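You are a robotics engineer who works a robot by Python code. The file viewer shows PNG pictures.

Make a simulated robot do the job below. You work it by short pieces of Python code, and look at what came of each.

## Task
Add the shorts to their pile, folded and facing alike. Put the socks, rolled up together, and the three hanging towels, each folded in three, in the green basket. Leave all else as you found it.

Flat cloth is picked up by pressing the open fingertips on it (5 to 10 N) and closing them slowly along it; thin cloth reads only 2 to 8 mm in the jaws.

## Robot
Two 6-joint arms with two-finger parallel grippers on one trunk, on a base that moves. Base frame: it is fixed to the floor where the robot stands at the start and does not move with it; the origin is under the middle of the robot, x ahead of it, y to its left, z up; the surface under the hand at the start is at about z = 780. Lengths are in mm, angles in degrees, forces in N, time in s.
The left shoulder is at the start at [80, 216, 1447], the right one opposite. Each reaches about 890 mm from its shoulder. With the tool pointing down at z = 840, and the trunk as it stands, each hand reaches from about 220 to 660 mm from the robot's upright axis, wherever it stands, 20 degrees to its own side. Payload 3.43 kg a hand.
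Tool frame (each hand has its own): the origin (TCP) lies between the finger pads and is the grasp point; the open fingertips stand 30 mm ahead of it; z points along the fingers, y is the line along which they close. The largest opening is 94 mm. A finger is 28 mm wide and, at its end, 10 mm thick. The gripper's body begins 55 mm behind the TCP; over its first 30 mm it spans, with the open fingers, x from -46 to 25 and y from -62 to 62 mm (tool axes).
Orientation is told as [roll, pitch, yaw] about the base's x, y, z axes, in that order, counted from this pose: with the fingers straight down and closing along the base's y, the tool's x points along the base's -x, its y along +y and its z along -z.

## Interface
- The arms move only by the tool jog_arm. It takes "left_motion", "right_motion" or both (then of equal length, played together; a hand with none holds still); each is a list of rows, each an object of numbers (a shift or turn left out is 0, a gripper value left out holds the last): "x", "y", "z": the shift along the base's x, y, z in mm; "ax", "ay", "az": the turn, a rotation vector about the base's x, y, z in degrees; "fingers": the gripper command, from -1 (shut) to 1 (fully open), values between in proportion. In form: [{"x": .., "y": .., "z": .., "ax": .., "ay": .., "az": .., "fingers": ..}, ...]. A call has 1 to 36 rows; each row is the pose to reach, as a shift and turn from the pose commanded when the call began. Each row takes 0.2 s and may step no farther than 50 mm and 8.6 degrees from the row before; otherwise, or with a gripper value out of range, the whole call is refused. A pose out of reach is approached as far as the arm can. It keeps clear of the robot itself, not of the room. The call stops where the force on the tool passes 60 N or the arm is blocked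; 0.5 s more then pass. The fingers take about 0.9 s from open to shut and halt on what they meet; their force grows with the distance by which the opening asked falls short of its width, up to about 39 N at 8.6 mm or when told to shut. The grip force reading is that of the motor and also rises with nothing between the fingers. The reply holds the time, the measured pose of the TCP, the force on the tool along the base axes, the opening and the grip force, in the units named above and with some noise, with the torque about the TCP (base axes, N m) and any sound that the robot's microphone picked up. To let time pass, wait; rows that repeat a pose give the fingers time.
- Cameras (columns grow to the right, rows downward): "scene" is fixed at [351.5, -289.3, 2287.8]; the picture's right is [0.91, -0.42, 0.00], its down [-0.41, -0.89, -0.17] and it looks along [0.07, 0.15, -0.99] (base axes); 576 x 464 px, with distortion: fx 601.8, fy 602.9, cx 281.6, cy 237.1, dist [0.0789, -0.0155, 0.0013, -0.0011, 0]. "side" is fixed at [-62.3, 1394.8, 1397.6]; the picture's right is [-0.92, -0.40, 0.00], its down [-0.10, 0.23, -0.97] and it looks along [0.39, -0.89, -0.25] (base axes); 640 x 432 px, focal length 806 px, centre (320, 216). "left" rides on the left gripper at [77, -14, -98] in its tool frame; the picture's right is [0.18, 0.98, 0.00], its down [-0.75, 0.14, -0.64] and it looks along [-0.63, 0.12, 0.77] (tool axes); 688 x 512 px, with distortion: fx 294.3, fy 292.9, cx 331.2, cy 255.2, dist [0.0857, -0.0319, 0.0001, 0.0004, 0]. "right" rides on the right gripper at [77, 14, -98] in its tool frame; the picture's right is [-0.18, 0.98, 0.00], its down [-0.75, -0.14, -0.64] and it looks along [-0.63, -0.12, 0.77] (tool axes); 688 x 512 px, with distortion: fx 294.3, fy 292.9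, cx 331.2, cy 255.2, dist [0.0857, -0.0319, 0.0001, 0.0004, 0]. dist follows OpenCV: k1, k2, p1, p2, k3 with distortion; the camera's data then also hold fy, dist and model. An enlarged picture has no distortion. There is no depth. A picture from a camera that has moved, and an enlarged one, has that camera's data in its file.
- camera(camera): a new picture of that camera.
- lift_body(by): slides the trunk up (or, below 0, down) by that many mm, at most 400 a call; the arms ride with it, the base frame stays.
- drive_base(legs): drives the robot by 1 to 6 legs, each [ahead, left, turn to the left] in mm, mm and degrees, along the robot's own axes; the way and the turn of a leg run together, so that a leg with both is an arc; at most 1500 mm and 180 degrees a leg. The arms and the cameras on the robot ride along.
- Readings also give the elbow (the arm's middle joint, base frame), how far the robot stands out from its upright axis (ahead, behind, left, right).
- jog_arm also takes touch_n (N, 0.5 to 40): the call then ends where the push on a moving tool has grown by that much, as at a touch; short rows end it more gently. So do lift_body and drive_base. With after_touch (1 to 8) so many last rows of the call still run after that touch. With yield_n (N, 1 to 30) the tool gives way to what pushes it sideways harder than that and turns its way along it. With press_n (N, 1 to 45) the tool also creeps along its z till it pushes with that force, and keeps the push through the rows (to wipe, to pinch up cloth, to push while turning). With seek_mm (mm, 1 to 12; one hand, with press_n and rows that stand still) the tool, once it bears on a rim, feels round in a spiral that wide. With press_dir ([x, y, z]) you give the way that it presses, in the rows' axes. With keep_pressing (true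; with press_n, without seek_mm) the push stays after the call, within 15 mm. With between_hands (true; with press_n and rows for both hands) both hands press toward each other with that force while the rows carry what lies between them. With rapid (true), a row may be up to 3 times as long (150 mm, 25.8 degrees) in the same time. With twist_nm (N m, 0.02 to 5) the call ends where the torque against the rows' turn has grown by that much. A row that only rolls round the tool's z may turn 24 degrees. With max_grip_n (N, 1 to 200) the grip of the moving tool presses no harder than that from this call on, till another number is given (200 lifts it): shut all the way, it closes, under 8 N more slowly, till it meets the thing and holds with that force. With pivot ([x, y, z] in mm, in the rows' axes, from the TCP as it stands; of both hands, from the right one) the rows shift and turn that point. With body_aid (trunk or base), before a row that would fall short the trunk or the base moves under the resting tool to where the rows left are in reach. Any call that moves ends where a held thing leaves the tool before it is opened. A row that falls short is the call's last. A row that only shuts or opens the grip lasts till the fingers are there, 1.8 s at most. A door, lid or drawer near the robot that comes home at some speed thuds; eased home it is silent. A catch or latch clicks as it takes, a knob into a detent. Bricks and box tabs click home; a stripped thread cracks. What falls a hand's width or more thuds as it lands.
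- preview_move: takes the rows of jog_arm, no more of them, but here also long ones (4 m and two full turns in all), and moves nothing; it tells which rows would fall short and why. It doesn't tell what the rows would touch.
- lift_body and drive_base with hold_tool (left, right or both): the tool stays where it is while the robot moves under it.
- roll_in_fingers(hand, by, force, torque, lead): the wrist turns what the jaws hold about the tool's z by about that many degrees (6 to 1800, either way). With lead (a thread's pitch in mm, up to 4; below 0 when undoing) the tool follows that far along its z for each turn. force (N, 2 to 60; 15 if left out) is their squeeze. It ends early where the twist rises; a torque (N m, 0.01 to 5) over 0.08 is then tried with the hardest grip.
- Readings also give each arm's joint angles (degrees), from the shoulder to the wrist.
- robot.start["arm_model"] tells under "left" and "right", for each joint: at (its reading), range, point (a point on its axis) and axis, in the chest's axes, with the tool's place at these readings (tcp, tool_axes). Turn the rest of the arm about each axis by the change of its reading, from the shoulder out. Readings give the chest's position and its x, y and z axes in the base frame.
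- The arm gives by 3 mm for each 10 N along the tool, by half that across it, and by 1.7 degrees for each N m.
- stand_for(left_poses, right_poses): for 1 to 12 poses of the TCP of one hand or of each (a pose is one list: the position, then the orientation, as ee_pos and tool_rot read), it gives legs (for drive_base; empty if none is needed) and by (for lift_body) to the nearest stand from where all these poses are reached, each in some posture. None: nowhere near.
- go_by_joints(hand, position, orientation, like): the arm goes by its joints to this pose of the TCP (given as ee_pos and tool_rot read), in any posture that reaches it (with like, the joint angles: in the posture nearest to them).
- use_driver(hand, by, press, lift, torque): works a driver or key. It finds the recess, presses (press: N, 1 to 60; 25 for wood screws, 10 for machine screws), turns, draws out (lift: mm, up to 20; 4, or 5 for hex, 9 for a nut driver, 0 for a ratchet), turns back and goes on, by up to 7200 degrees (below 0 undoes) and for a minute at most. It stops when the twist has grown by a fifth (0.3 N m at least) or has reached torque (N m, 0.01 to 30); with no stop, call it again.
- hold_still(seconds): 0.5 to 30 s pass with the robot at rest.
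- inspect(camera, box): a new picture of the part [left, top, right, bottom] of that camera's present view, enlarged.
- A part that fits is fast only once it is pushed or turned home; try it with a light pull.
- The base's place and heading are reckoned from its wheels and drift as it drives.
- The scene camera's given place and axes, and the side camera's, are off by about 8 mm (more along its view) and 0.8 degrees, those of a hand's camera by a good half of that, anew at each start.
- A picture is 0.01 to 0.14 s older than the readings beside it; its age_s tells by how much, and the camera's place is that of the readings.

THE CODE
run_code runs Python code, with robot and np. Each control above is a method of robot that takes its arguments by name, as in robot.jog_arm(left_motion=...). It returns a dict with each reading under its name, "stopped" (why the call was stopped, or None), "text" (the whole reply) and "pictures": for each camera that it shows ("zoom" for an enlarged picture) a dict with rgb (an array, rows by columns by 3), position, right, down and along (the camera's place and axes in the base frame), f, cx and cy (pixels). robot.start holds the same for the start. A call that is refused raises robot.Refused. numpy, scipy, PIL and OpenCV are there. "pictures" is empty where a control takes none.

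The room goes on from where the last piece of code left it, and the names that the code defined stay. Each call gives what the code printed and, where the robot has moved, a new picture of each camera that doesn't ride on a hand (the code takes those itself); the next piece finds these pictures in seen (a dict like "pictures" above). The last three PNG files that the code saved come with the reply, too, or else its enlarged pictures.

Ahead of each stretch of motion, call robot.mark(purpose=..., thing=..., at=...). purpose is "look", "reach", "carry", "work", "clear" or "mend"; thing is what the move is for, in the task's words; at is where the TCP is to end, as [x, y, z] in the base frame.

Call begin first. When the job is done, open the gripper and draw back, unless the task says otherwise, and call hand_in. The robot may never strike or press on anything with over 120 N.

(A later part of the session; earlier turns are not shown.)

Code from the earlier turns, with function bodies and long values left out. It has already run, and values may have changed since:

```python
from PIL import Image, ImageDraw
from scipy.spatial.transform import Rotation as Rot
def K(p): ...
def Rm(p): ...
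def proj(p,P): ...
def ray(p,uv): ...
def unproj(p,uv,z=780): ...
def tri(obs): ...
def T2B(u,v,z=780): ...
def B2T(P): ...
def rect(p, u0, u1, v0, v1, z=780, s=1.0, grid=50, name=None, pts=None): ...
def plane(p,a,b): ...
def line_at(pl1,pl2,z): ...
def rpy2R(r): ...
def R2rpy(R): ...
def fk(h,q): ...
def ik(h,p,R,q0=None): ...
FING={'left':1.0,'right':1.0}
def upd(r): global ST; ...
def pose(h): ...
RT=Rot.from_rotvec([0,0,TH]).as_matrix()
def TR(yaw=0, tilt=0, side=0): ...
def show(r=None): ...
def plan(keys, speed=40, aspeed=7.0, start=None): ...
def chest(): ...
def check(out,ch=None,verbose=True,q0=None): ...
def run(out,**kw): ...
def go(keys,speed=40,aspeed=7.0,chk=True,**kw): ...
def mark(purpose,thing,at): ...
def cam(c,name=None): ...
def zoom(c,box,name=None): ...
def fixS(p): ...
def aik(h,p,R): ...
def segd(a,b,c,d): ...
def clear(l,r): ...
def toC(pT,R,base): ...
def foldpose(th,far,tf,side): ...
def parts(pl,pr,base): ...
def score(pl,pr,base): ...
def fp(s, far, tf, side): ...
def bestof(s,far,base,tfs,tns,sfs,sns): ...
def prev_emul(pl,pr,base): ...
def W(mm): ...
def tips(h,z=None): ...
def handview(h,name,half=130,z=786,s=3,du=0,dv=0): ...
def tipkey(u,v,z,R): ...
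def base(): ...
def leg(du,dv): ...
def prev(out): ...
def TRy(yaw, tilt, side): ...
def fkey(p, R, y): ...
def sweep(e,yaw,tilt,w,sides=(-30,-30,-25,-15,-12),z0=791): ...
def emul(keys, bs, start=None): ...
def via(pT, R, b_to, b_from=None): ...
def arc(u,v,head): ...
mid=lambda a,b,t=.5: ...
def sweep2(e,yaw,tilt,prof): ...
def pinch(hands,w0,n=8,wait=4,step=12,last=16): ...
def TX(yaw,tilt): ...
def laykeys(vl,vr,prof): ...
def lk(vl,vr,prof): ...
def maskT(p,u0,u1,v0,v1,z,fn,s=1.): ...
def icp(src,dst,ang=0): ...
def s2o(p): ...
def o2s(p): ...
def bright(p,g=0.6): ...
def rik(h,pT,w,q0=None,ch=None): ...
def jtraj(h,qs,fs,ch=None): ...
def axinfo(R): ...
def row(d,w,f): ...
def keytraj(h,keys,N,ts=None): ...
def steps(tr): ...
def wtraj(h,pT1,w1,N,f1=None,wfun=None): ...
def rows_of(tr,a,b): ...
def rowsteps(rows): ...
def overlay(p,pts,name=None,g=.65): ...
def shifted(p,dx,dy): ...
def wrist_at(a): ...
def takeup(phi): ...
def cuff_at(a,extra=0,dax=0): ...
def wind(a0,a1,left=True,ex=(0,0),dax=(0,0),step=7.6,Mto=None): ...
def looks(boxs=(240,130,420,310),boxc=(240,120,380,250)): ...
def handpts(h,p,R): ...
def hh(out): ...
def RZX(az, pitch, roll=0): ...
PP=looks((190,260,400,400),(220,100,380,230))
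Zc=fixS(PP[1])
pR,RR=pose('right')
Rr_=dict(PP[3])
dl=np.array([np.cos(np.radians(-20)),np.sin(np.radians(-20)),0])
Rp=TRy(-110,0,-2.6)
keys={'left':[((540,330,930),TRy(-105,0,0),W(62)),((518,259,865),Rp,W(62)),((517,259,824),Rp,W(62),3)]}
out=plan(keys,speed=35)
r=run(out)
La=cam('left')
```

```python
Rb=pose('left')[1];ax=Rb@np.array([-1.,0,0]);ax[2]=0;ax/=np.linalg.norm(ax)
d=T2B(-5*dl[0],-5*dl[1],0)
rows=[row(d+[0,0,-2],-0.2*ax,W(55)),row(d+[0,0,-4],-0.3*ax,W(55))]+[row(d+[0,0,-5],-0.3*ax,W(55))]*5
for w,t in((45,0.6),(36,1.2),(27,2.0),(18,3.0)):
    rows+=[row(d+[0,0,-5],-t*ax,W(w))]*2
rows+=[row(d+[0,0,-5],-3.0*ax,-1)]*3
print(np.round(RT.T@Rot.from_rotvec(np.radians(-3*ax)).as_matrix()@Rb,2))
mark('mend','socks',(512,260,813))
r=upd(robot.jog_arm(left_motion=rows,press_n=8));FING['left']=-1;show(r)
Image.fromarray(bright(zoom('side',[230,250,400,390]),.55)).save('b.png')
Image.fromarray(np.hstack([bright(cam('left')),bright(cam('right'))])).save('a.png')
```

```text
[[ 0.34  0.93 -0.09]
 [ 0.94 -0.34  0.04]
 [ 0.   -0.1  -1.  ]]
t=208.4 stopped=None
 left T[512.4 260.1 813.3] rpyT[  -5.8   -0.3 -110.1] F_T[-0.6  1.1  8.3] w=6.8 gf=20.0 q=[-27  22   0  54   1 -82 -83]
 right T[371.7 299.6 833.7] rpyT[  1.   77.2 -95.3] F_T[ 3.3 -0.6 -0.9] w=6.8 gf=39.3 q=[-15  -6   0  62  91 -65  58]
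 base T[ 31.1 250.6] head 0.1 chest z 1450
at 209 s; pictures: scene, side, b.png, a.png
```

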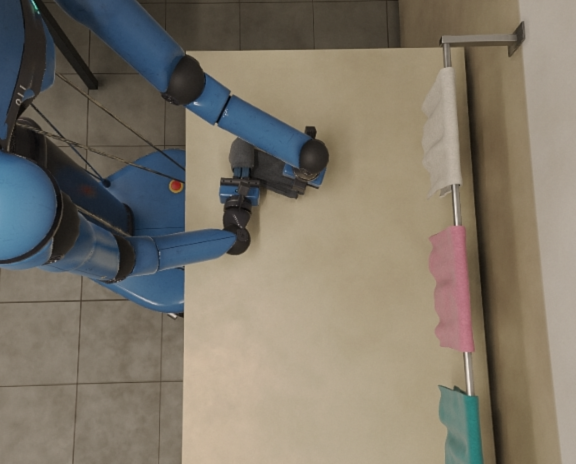

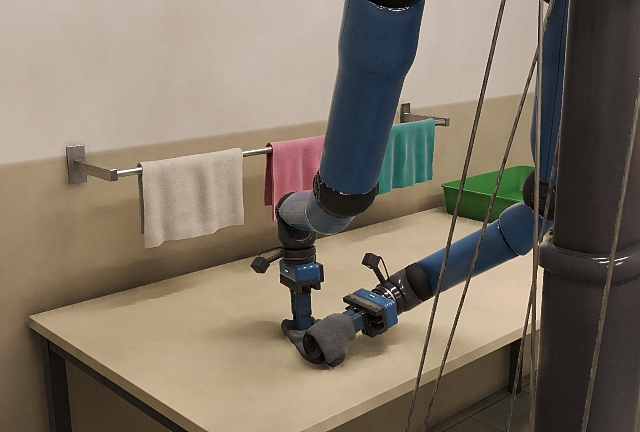

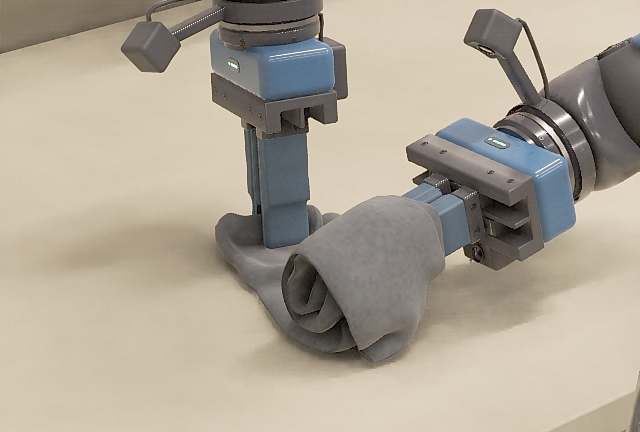

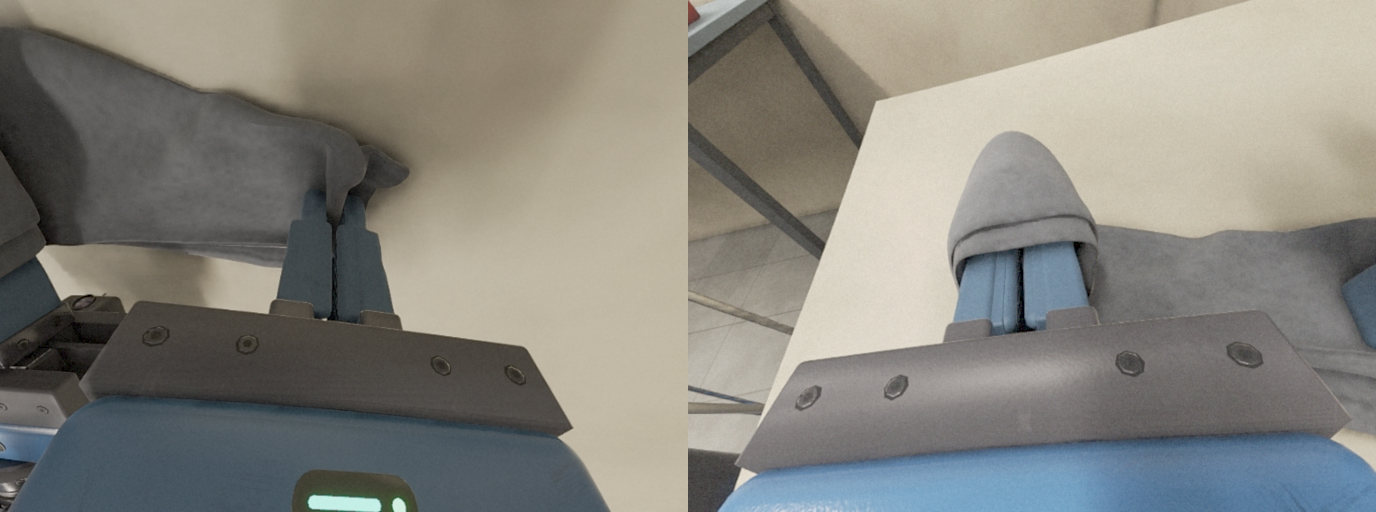

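```python
pR,RR=pose('right');axR=(RT.T@RR)[:,2];C0=B2T(pR);eu=np.cross(axR,[0,0,1.]);eu/=np.linalg.norm(eu);ez=np.cross(eu,axR);print(eu,ez)
def orb(al,ax,L,R=29):
    a=np.radians(al);return C0+ax*axR+R*(np.sin(a)*eu-np.cos(a)*ez)+L*(np.cos(a)*eu+np.sin(a)*ez)
def TL(yaw,tilt): return TRy(yaw,0,tilt)
ks=[]
for al,ax_,L,yaw,t in((15,-12,130,-108,-3),(45,8,113,-103,0),(90,28,91,-97,5),(135,33,69,-96,14),(180,35,47,-96,24),(225,35,27,-96,30),(252,35,15,-96,30)):
    p=orb(al,ax_,L);R=TL(yaw,t);ks.append((tipkey(*p,R),R,-1));print(np.round(p),np.round((RT.T@R)[:,2],2))
out=plan({'left':ks},speed=17,aspeed=5);check(out);print(hh(out),prev(out))
```

```text
[ 0.99391206 -0.1101763   0.        ] [0.02440568 0.22016619 0.97515702]
[503. 275. 842.] [-0.05  0.02 -1.  ]
[474. 309. 890.] [ 0.  0. -1.]
[406. 344. 916.] [ 0.09 -0.01 -1.  ]
[349. 350. 894.] [ 0.24 -0.03 -0.97]
[329. 345. 854.] [ 0.4  -0.04 -0.91]
[336. 338. 827.] [ 0.5  -0.05 -0.87]
[343. 336. 821.] [ 0.5  -0.05 -0.87]
left rows 22 ik err max 0.0 at 19 qmin [ -46.  -30.    0.   53.  -22. -104.  -83.] qmax [-23.  23.   0. 123.   1. -58. -42.] elbow zmin 1086
[19. 26. 38. 47. 46. 42. 42. 47. 55. 63. 70. 75. 81. 82. 83. 80. 78. 76.
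 69. 65. 64. 60. 48.] every row is in reach
at 210 s; pictures: scene, side
```

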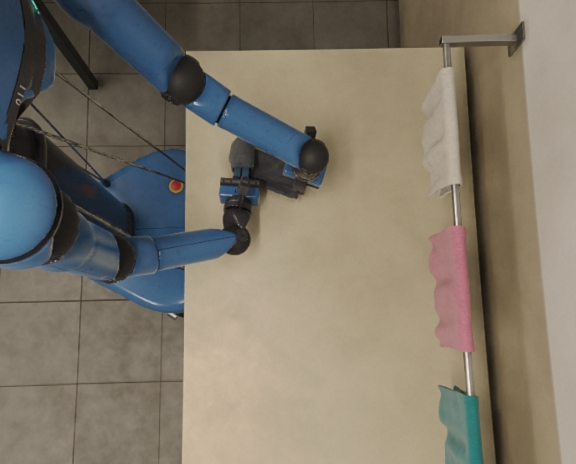

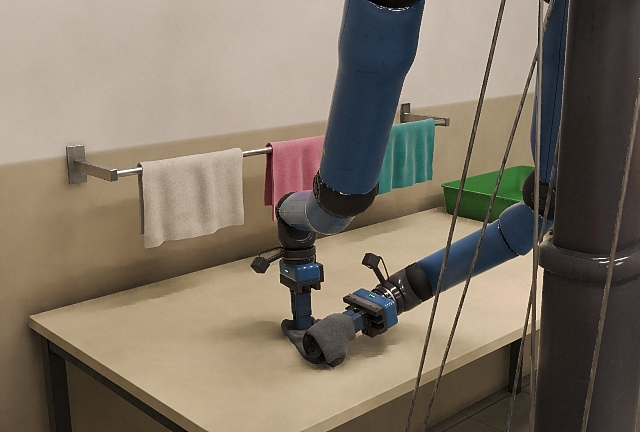

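```python
out=plan({'left':ks[:5]},speed=17,aspeed=5)
mark('mend','socks',ks[4][0])
r=run(out);show(r)
PP=looks((270,270,400,390),(200,110,300,210))
```

```text
t=214.6 stopped=None
 left T[316.5 347.  879.8] rpyT[ 24.2   0.2 -96. ] F_T[ 1.6 -1.   1.7] w=6.8 gf=20.5 q=[-43 -30   0 118 -16 -68 -50]
 right T[370.9 300.  833. ] rpyT[  1.   77.  -95.2] F_T[-0.5  1.5 -2.6] w=6.8 gf=39.1 q=[-15  -6   0  62  91 -65  58]
 base T[ 31.1 250.6] head 0.1 chest z 1450
at 215 s; pictures: scene, side, a.png, b.png, c.png
```

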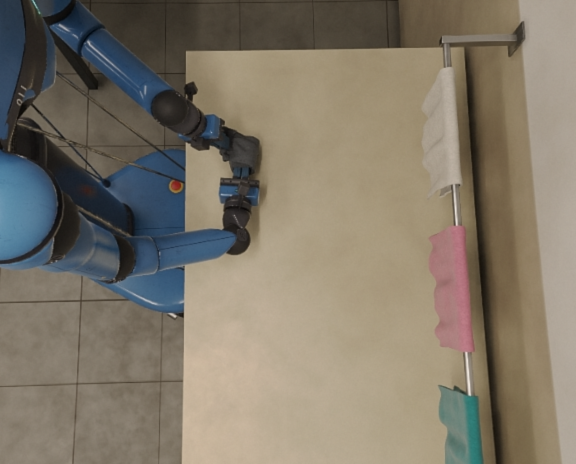

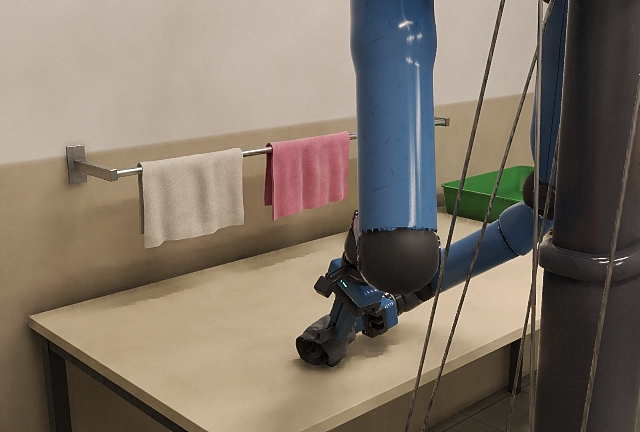

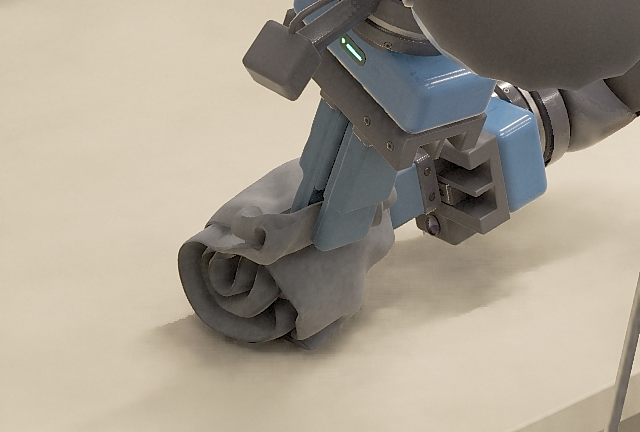

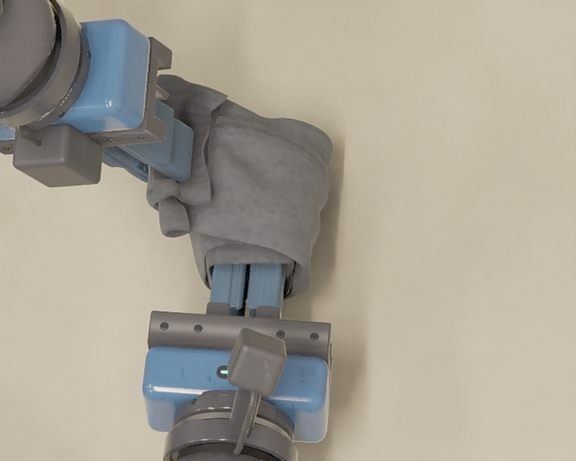

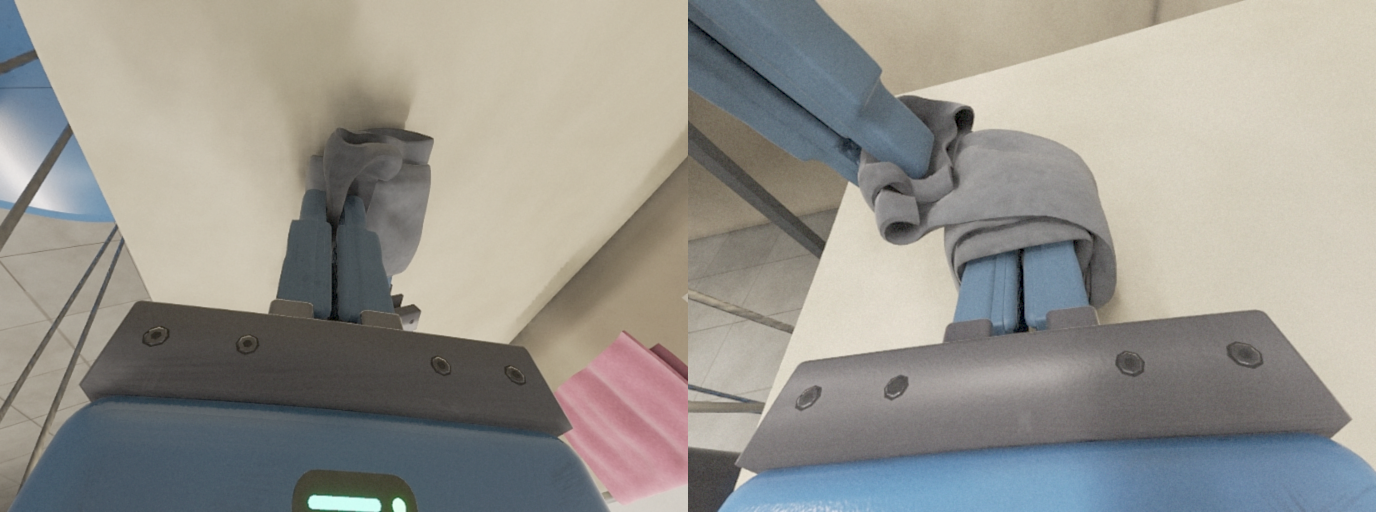

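```python
R=TL(-96,30);pr=B2T(pose('right')[0])
keys={'left':[(tipkey(335,339,824,R),R,-1,4),(tipkey(334,339,823,R),R,W(26),3),(tipkey(322,339,803,R),R,W(28),3),(tipkey(290,340,812,R),R,W(34),3),(tipkey(305,355,880,TL(-96,22)),TL(-96,22),W(80),4)],
      'right':[((372,300,828),None,-1)]*5}
out=plan(keys,speed=17,aspeed=5);print(hh(out),prev(out))
mark('mend','socks',keys['left'][-1][0])
r=run(out);show(r)
PP=looks((270,270,400,390),(200,110,300,210))
```

```text
[64. 62. 62. 59. 57. 56. 56. 56. 54. 48. 45. 47. 55. 60. 65. 74. 83. 84.
 87.] every row is in reach
t=221.9 stopped=None
 left T[294.7 355.9 906.1] rpyT[ 21.8  -0.2 -95.9] F_T[-2.5  0.1  0.7] w=79.8 gf=0.0 q=[-44 -34   0 124 -14 -74 -50]
 right T[372.9 299.8 828.4] rpyT[  0.8  77.1 -95.6] F_T[ 3.4 -1.3 -1.6] w=6.8 gf=39.2 q=[-15  -5   0  60  91 -65  57]
 base T[ 31.1 250.6] head 0.1 chest z 1450
at 222 s; pictures: scene, side, a.png, b.png, c.png
```

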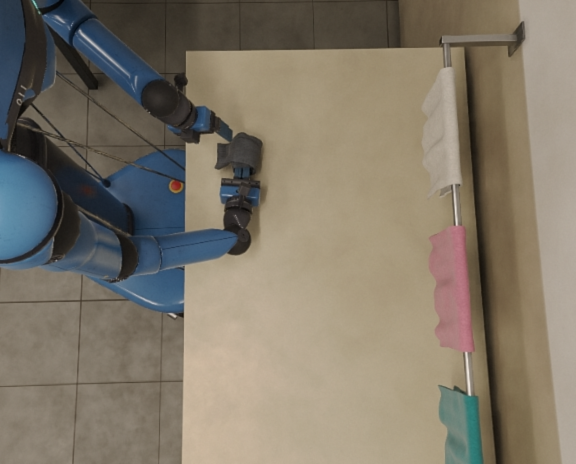

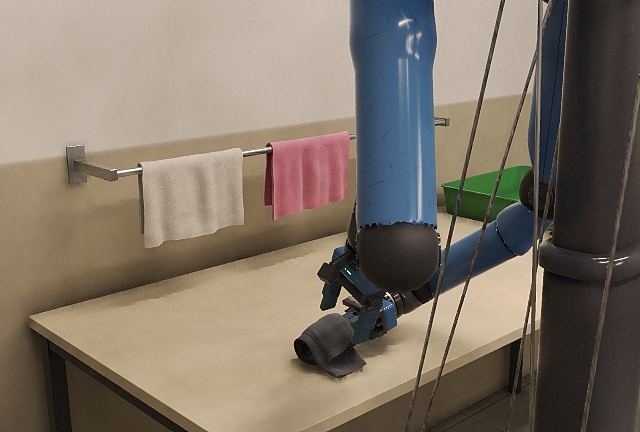

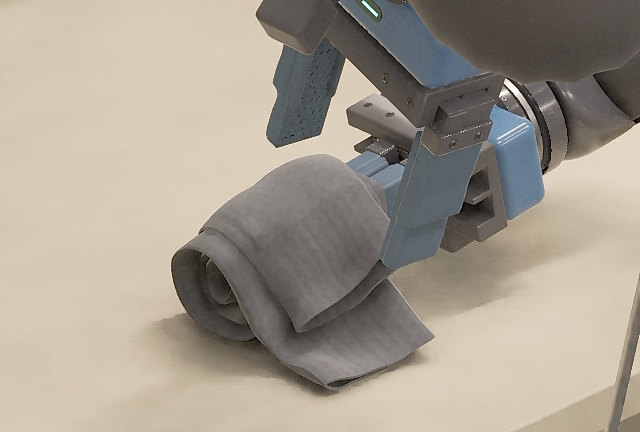

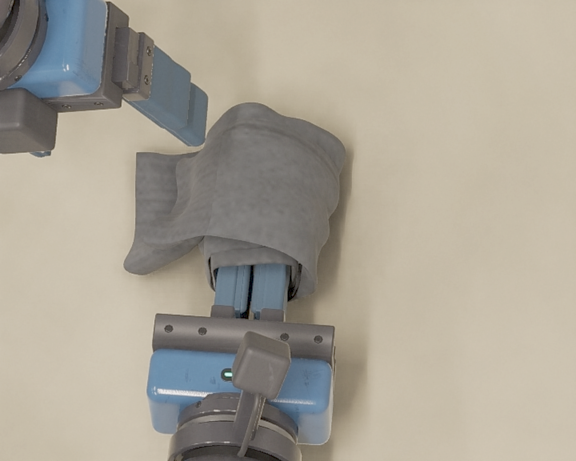

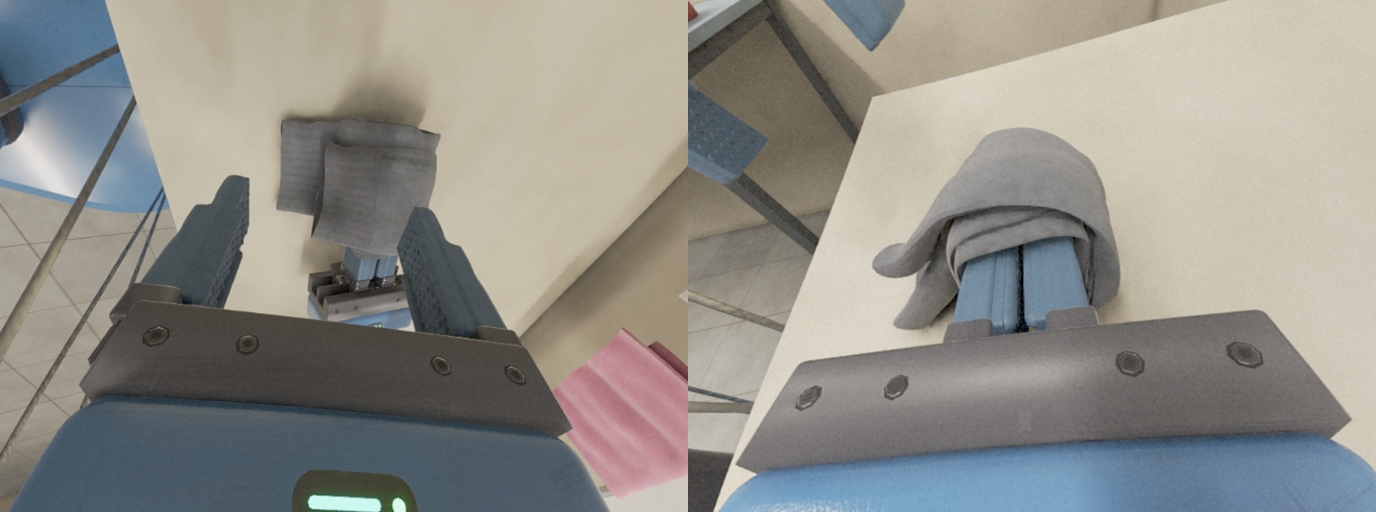

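```python
Lb=dict(PP[2]);Lb['rgb']=bright(Lb);rect(Lb,280,470,260,430,z=822,s=3,grid=20,name='d.png')
R=TL(-96,0)
keys={'left':[((372,354,897),TL(-96,4),1),((380,352,860),R,1),((380,352,826),R,1,3)]}
out=plan(keys,speed=25,aspeed=6);check(out);print(hh(out),prev(out))
mark('reach','socks',(380,352,826))
r=run(out);show(r)
PP=looks((250,270,400,390),(200,110,300,210))
```

```text
left rows 8 ik err max 0.0 at 5 qmin [-44. -33.   0.  96. -14. -94. -73.] qmax [-24.  -9.   0. 124.   0. -74. -50.] elbow zmin 1087
[87. 76. 75. 74. 74. 72. 64. 59. 57.] every row is in reach
t=224.5 stopped=None
 left T[379.5 351.9 826.4] rpyT[  0.3   0.5 -96.1] F_T[0.4 1.3 0.5] w=93.5 gf=0.1 q=[-24 -10   0  96   0 -87 -72]
 right T[373.  299.8 828.3] rpyT[  0.7  77.1 -95.6] F_T[ 2.1 -2.4 -2.2] w=6.8 gf=38.8 q=[-15  -5   0  60  91 -65  57]
 base T[ 31.2 250.5] head 0.1 chest z 1450
at 225 s; pictures: scene, side, a.png, b.png, c.png
```

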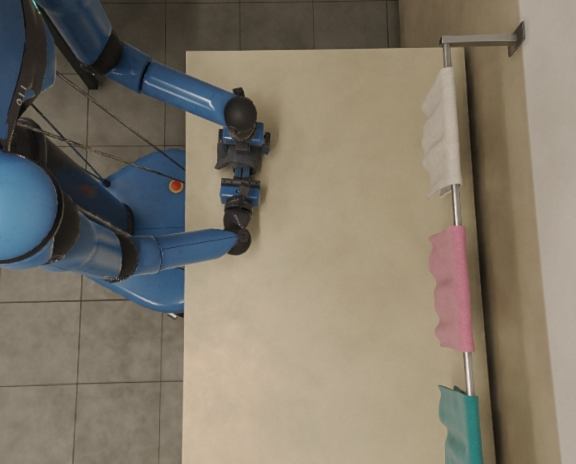

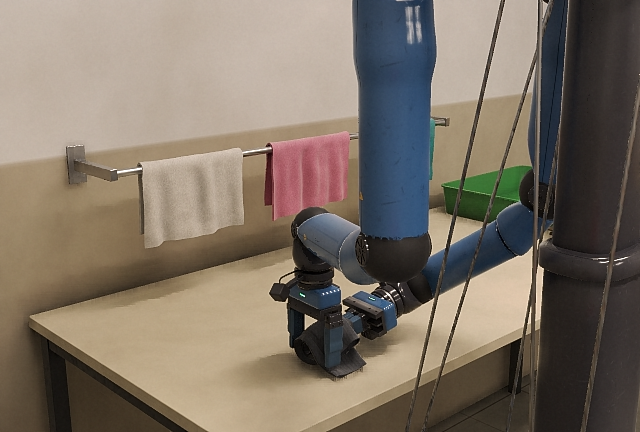

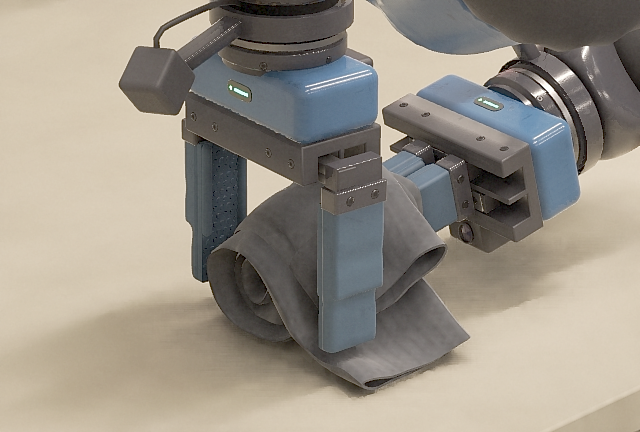

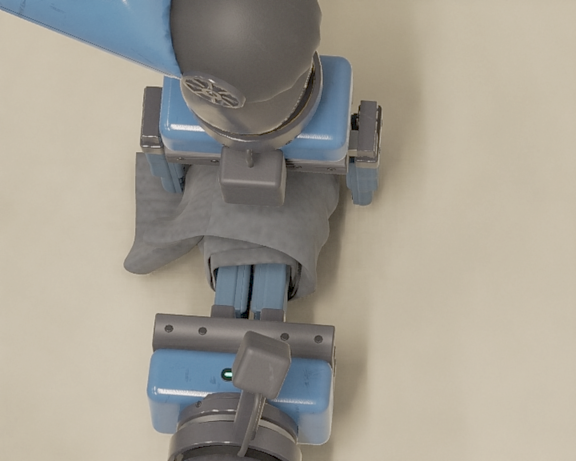

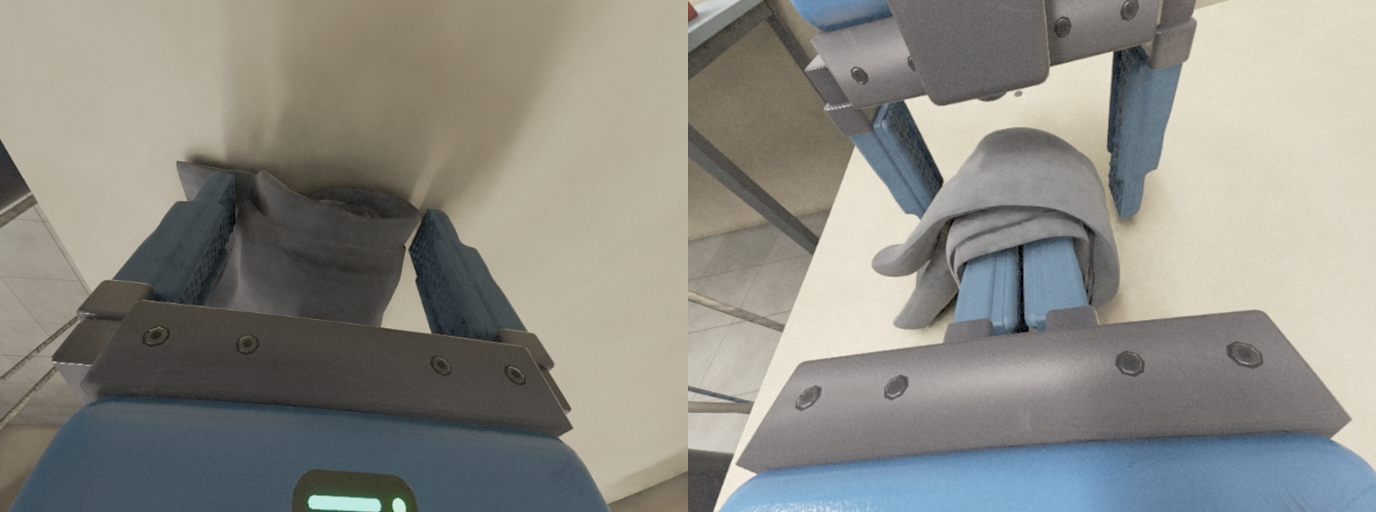

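```python
mark('work','socks',(380,352,826))
r=upd(robot.jog_arm(left_motion=[dict(fingers=W(60))]*2+[dict(fingers=W(40))]*2+[dict(fingers=W(24))]*3,max_grip_n=12));FING['left']=W(24);show(r)
PP=looks((250,270,400,390),(200,110,300,210))
```

```text
t=231.3 stopped=None
 left T[380.4 352.7 826.2] rpyT[  0.2   0.  -96.1] F_T[3.8 5.2 1.3] w=28.5 gf=9.7 q=[-24 -10   0  96   0 -86 -73]
 right T[372.2 298.3 828.2] rpyT[  0.5  77.2 -95.7] F_T[ 0.5 -6.6 -0.9] w=6.8 gf=39.0 q=[-15  -5   0  60  91 -66  57]
 base T[ 31.1 250.6] head 0.1 chest z 1450
at 232 s; pictures: scene, side, a.png, b.png, c.png
```

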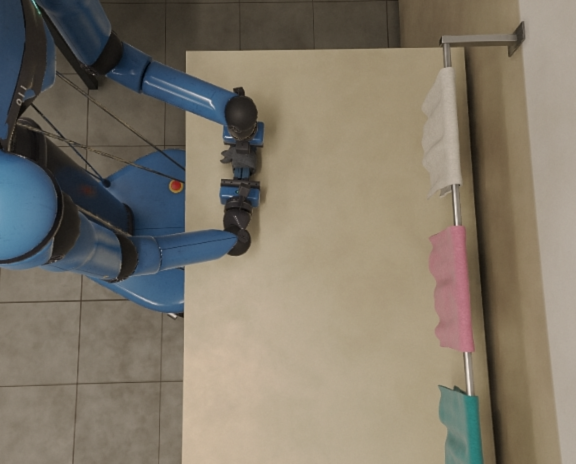

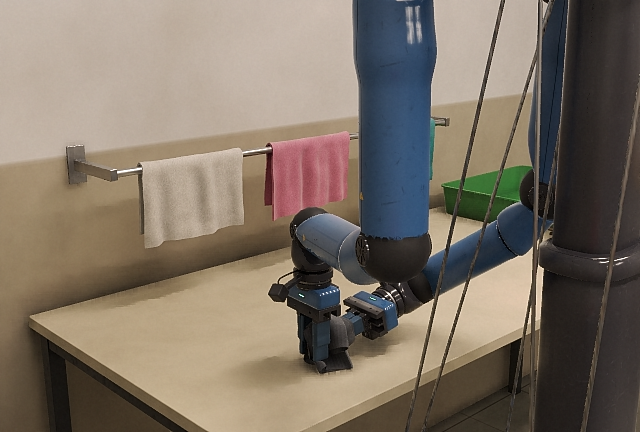

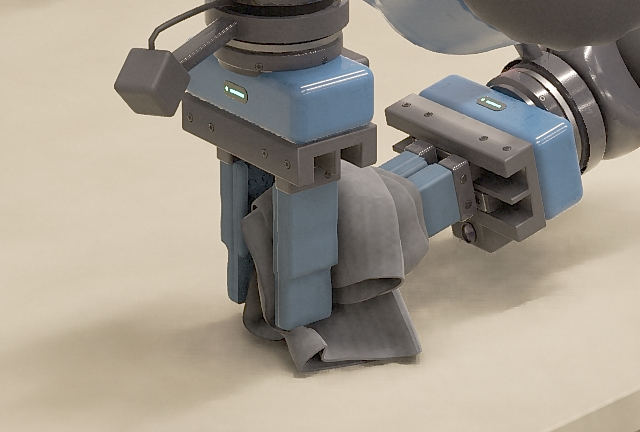

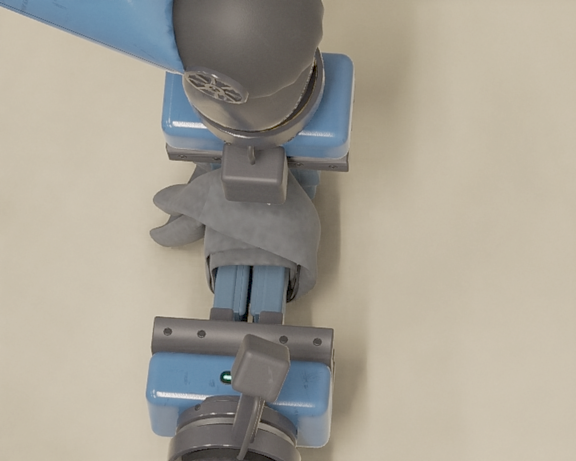

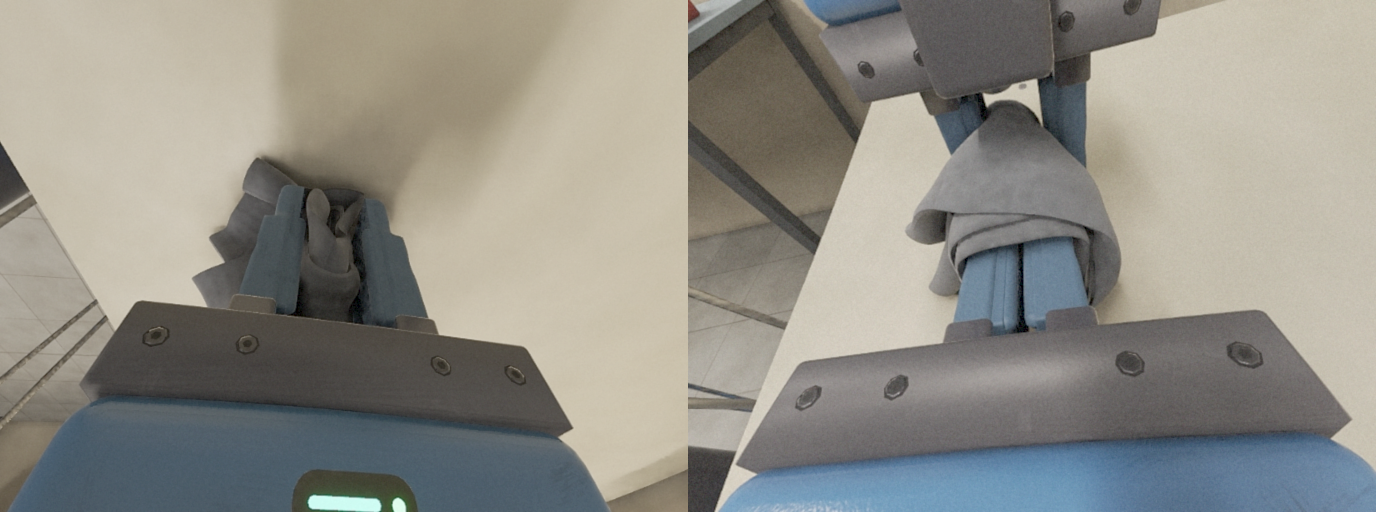

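```python
pR,RR=pose('right');ax=RR[:,2];z3=np.zeros(3)
rows=[row(z3,z3,W(13))]*2+[row(-ax*d,z3,W(13)) for d in(4,9,15,22,30,38,46,54,62)]
mark('clear','socks',B2T(pR-62*ax))
r=upd(robot.jog_arm(right_motion=rows));FING['right']=W(13);show(r)
PP=looks((250,270,410,390),(200,110,300,220))
```

```text
t=234.2 stopped=stopped in row 9 (left hand): the held thing left the tool; the commanded pose is now the measured one
 left T[379.5 351.9 826.3] rpyT[  0.    0.3 -96. ] F_T[ 1.9 -0.1  0.3] w=23.9 gf=0.1 q=[-24  -9   0  96   0 -87 -72]
 right T[368.9 261.  837.7] rpyT[  0.4  77.2 -95.8] F_T[ 2.2 -0.8 -2. ] w=12.2 gf=0.1 q=[ -6  -8   0  65  86 -73  59]
 base T[ 31.2 250.5] head 0.1 chest z 1450
at 234 s; pictures: scene, side, a.png, b.png, c.png
```

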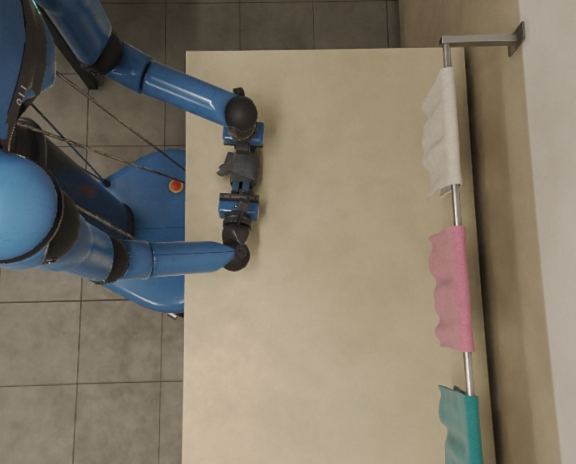

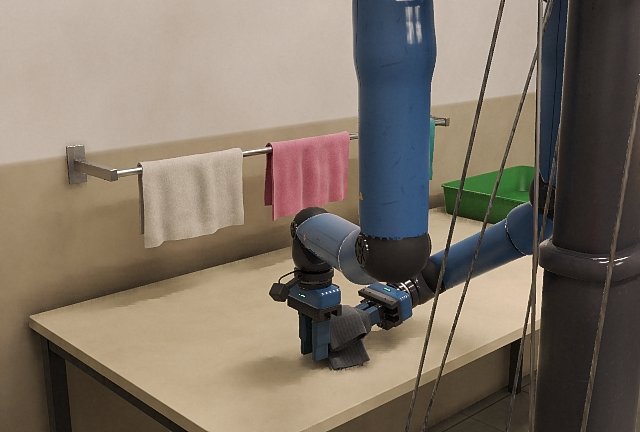

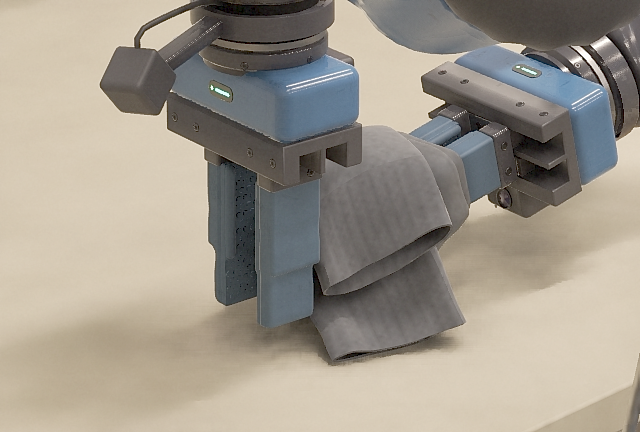

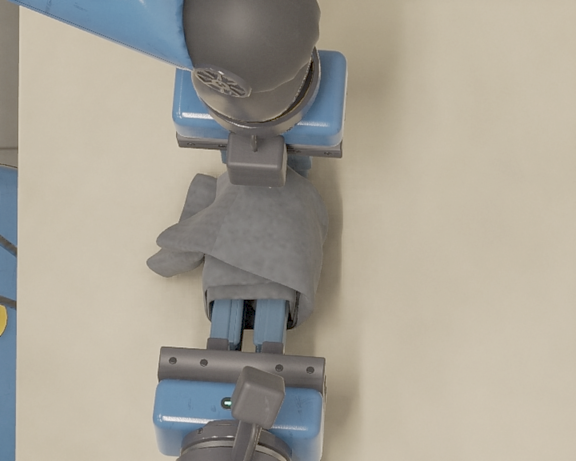

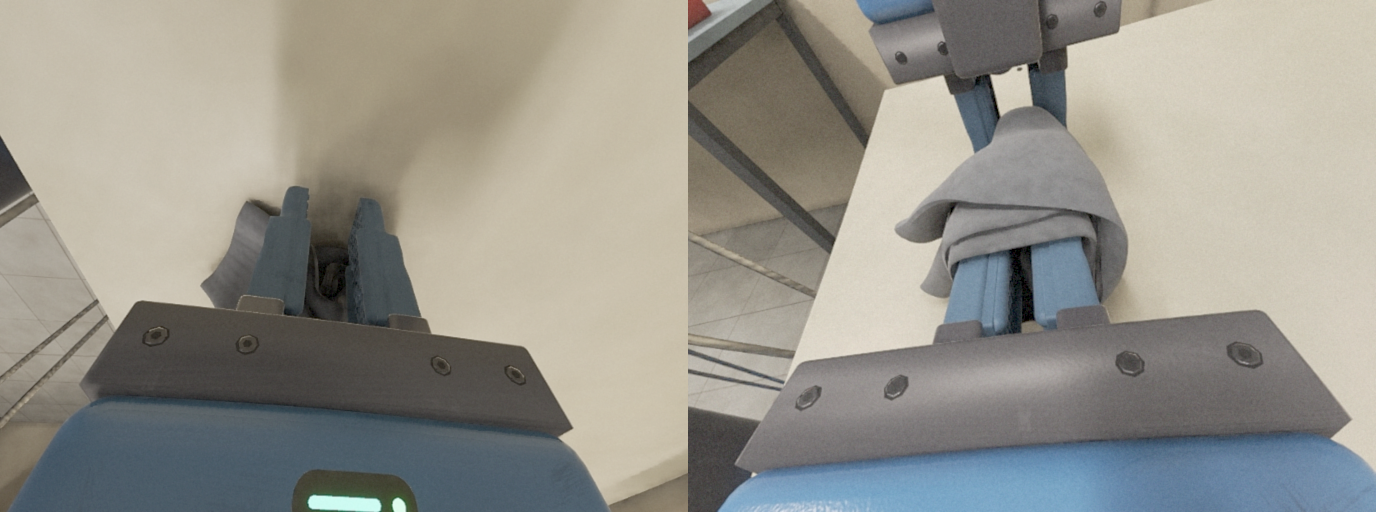

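```python
R=TL(-96,0)
mark('mend','socks',(376,317,829))
r=go({'left':[((379,350,828),R,1,3),((376,317,829),R,1,3)]},speed=15);show(r)
r=upd(robot.jog_arm(left_motion=[dict(fingers=-1)]*6,max_grip_n=22));FING['left']=-1;show(r)
PP=looks((260,270,410,390),(200,110,300,220))
```

```text
t=236.3 stopped=None
 left T[376.5 317.1 829.1] rpyT[  0.    0.1 -96. ] F_T[-0.7 -0.6 -0.2] w=93.9 gf=0.1 q=[-30  -8   0  95   0 -87 -66]
 right T[368.9 261.2 837.6] rpyT[  0.5  77.1 -95.7] F_T[ 2.2 -0.7 -2.1] w=12.2 gf=0.1 q=[ -6  -8   0  65  86 -73  59]
 base T[ 31.2 250.5] head 0.1 chest z 1450
t=241.0 stopped=None
 left T[376.2 317.3 829. ] rpyT[  0.   -0.1 -95.8] F_T[4.1 1.3 0.2] w=20.1 gf=21.2 q=[-30  -8   0  95   0 -87 -66]
 right T[367.9 260.3 837.3] rpyT[  0.1  77.1 -96. ] F_T[-1.  -3.7 -2.4] w=10.6 gf=0.1 q=[ -6  -8   0  65  85 -73  59]
 base T[ 31.1 250.6] head 0.1 chest z 1450
at 241 s; pictures: scene, side, a.png, b.png, c.png
```

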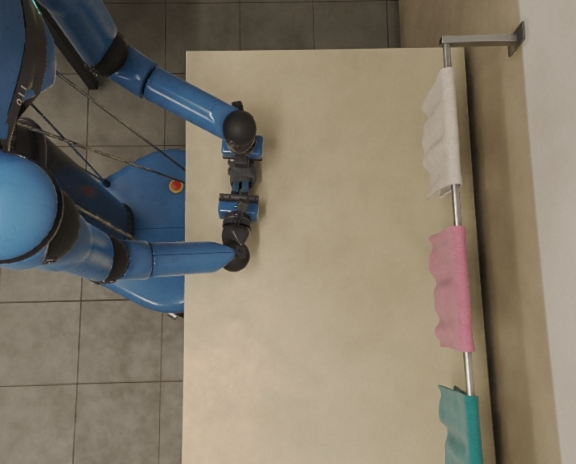

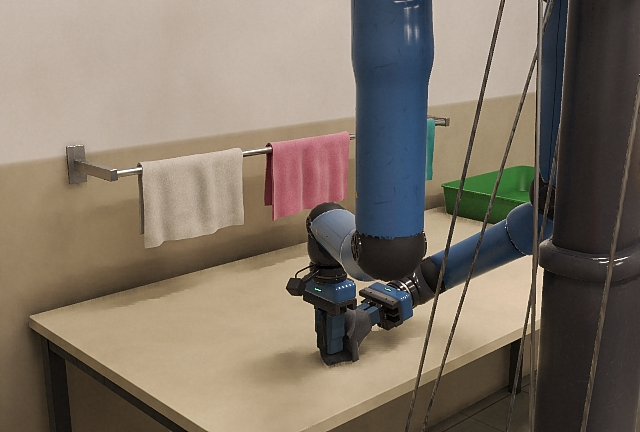

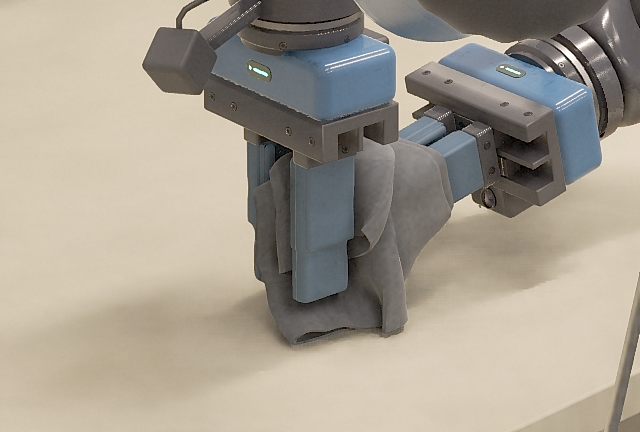

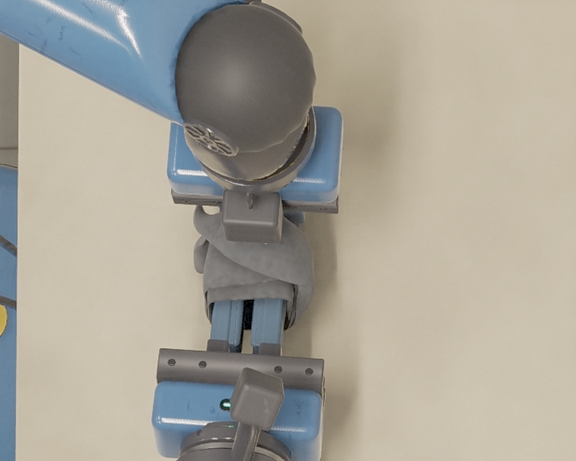

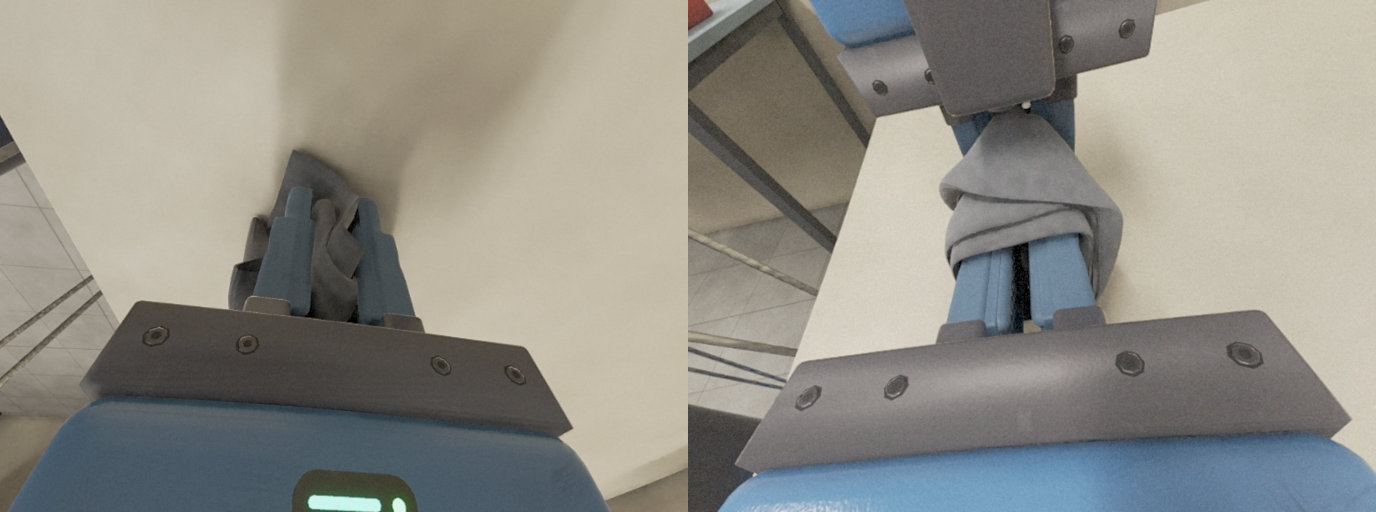

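```python
pR,RR=pose('right');ax=RR[:,2]
rows=[row(-ax*d,z3,W(13)) for d in(3,6,10,15,20,26,32,39,46,54,62)]
mark('clear','socks',B2T(pR-62*ax))
r=upd(robot.jog_arm(right_motion=rows));show(r)
PP=looks((260,270,410,390),(200,110,300,230))
```

```text
t=244.0 stopped=None
 left T[375.5 317.1 828.7] rpyT[  0.2   0.2 -95.9] F_T[ 1.1 -0.9 -1.1] w=17.9 gf=21.2 q=[-30  -8   0  95   0 -87 -66]
 right T[362.5 201.1 851.1] rpyT[  0.5  77.1 -95.8] F_T[ 2.7 -0.4 -0.9] w=12.9 gf=0.1 q=[  9 -10   0  70  78 -86  60]
 base T[ 31.1 250.6] head 0.1 chest z 1450
at 244 s; pictures: scene, side, a.png, b.png, c.png
```

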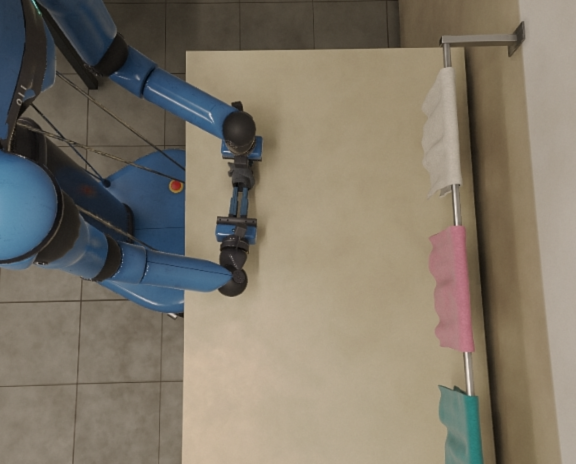

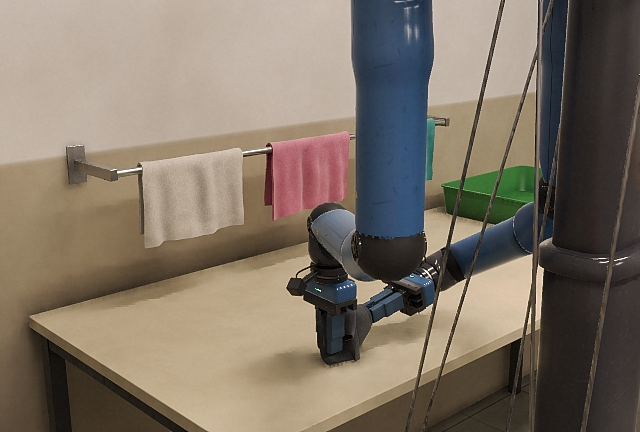

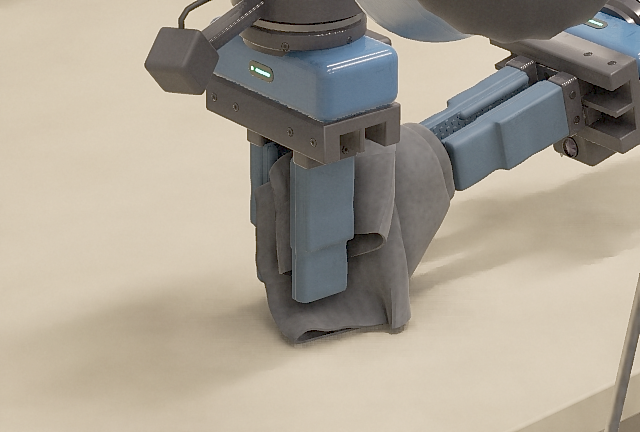

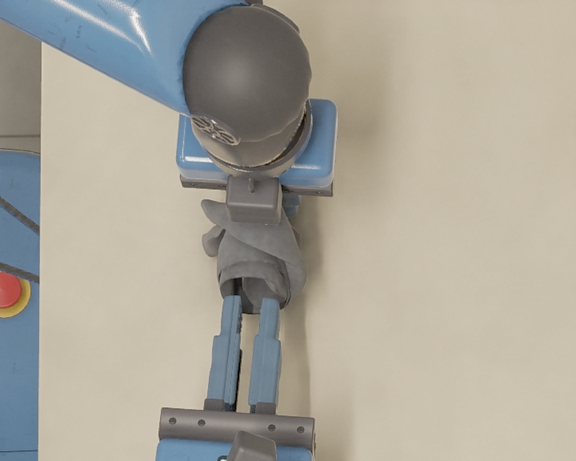

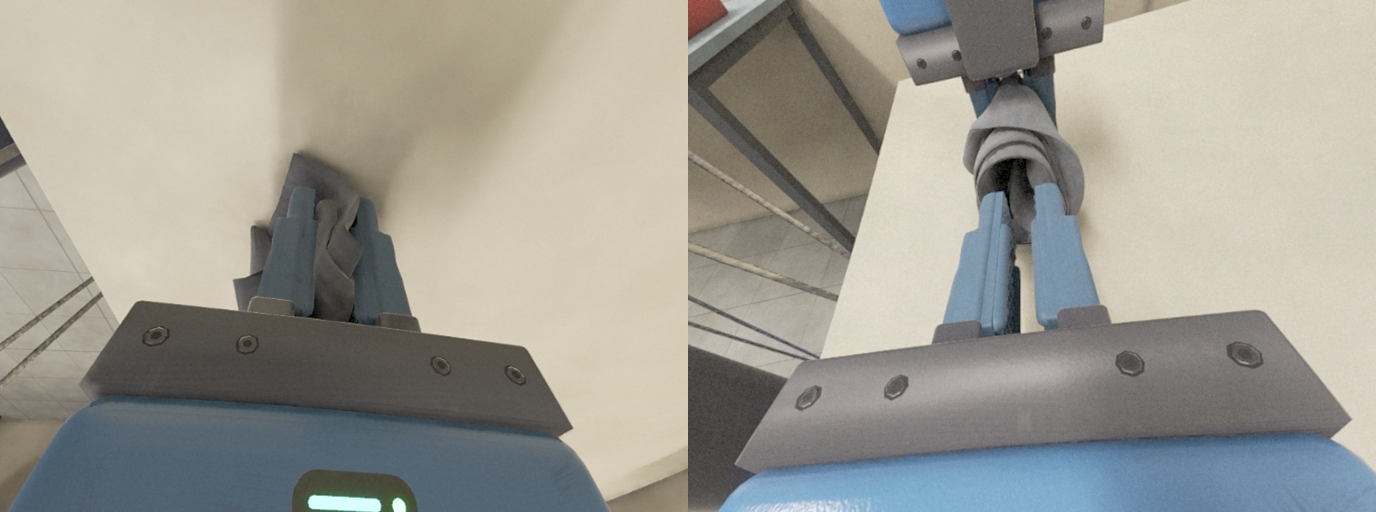

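```python
keys={'left':[((385,325,900),TL(-96,5),-1),((450,360,985),TL(-88,15),-1),((520,380,1040),TL(-76,28),-1)],
      'right':[((365,150,900),RZX(75,-25,-10),W(30)),((410,60,975),RZX(45,-45,-40),W(45)),((450,10,1020),TR(0,25),W(60))]}
out=plan(keys,aspeed=8);check(out);print(hh(out),prev(out))
```

```text
left rows 20 ik err max 0.0 at 5 qmin [ -30.  -10.    0.   95.  -15. -101.  -69.] qmax [-18.   1.   0. 121.  -0. -87. -62.] elbow zmin 1086
right rows 20 ik err max 0.0 at 7 qmin [  6. -23.   0.  70.   3. -99.  -5.] qmax [ 24. -10.   0. 131.  78. -83.  73.] elbow zmin 1087
arm-arm min 117 at 0
[118. 141. 162. 178. 195. 208. 213. 213. 219. 220. 223. 227. 232. 238.
 245. 253. 252. 249. 247. 244. 237.] every row is in reach
at 244 s; pictures: scene, side
```

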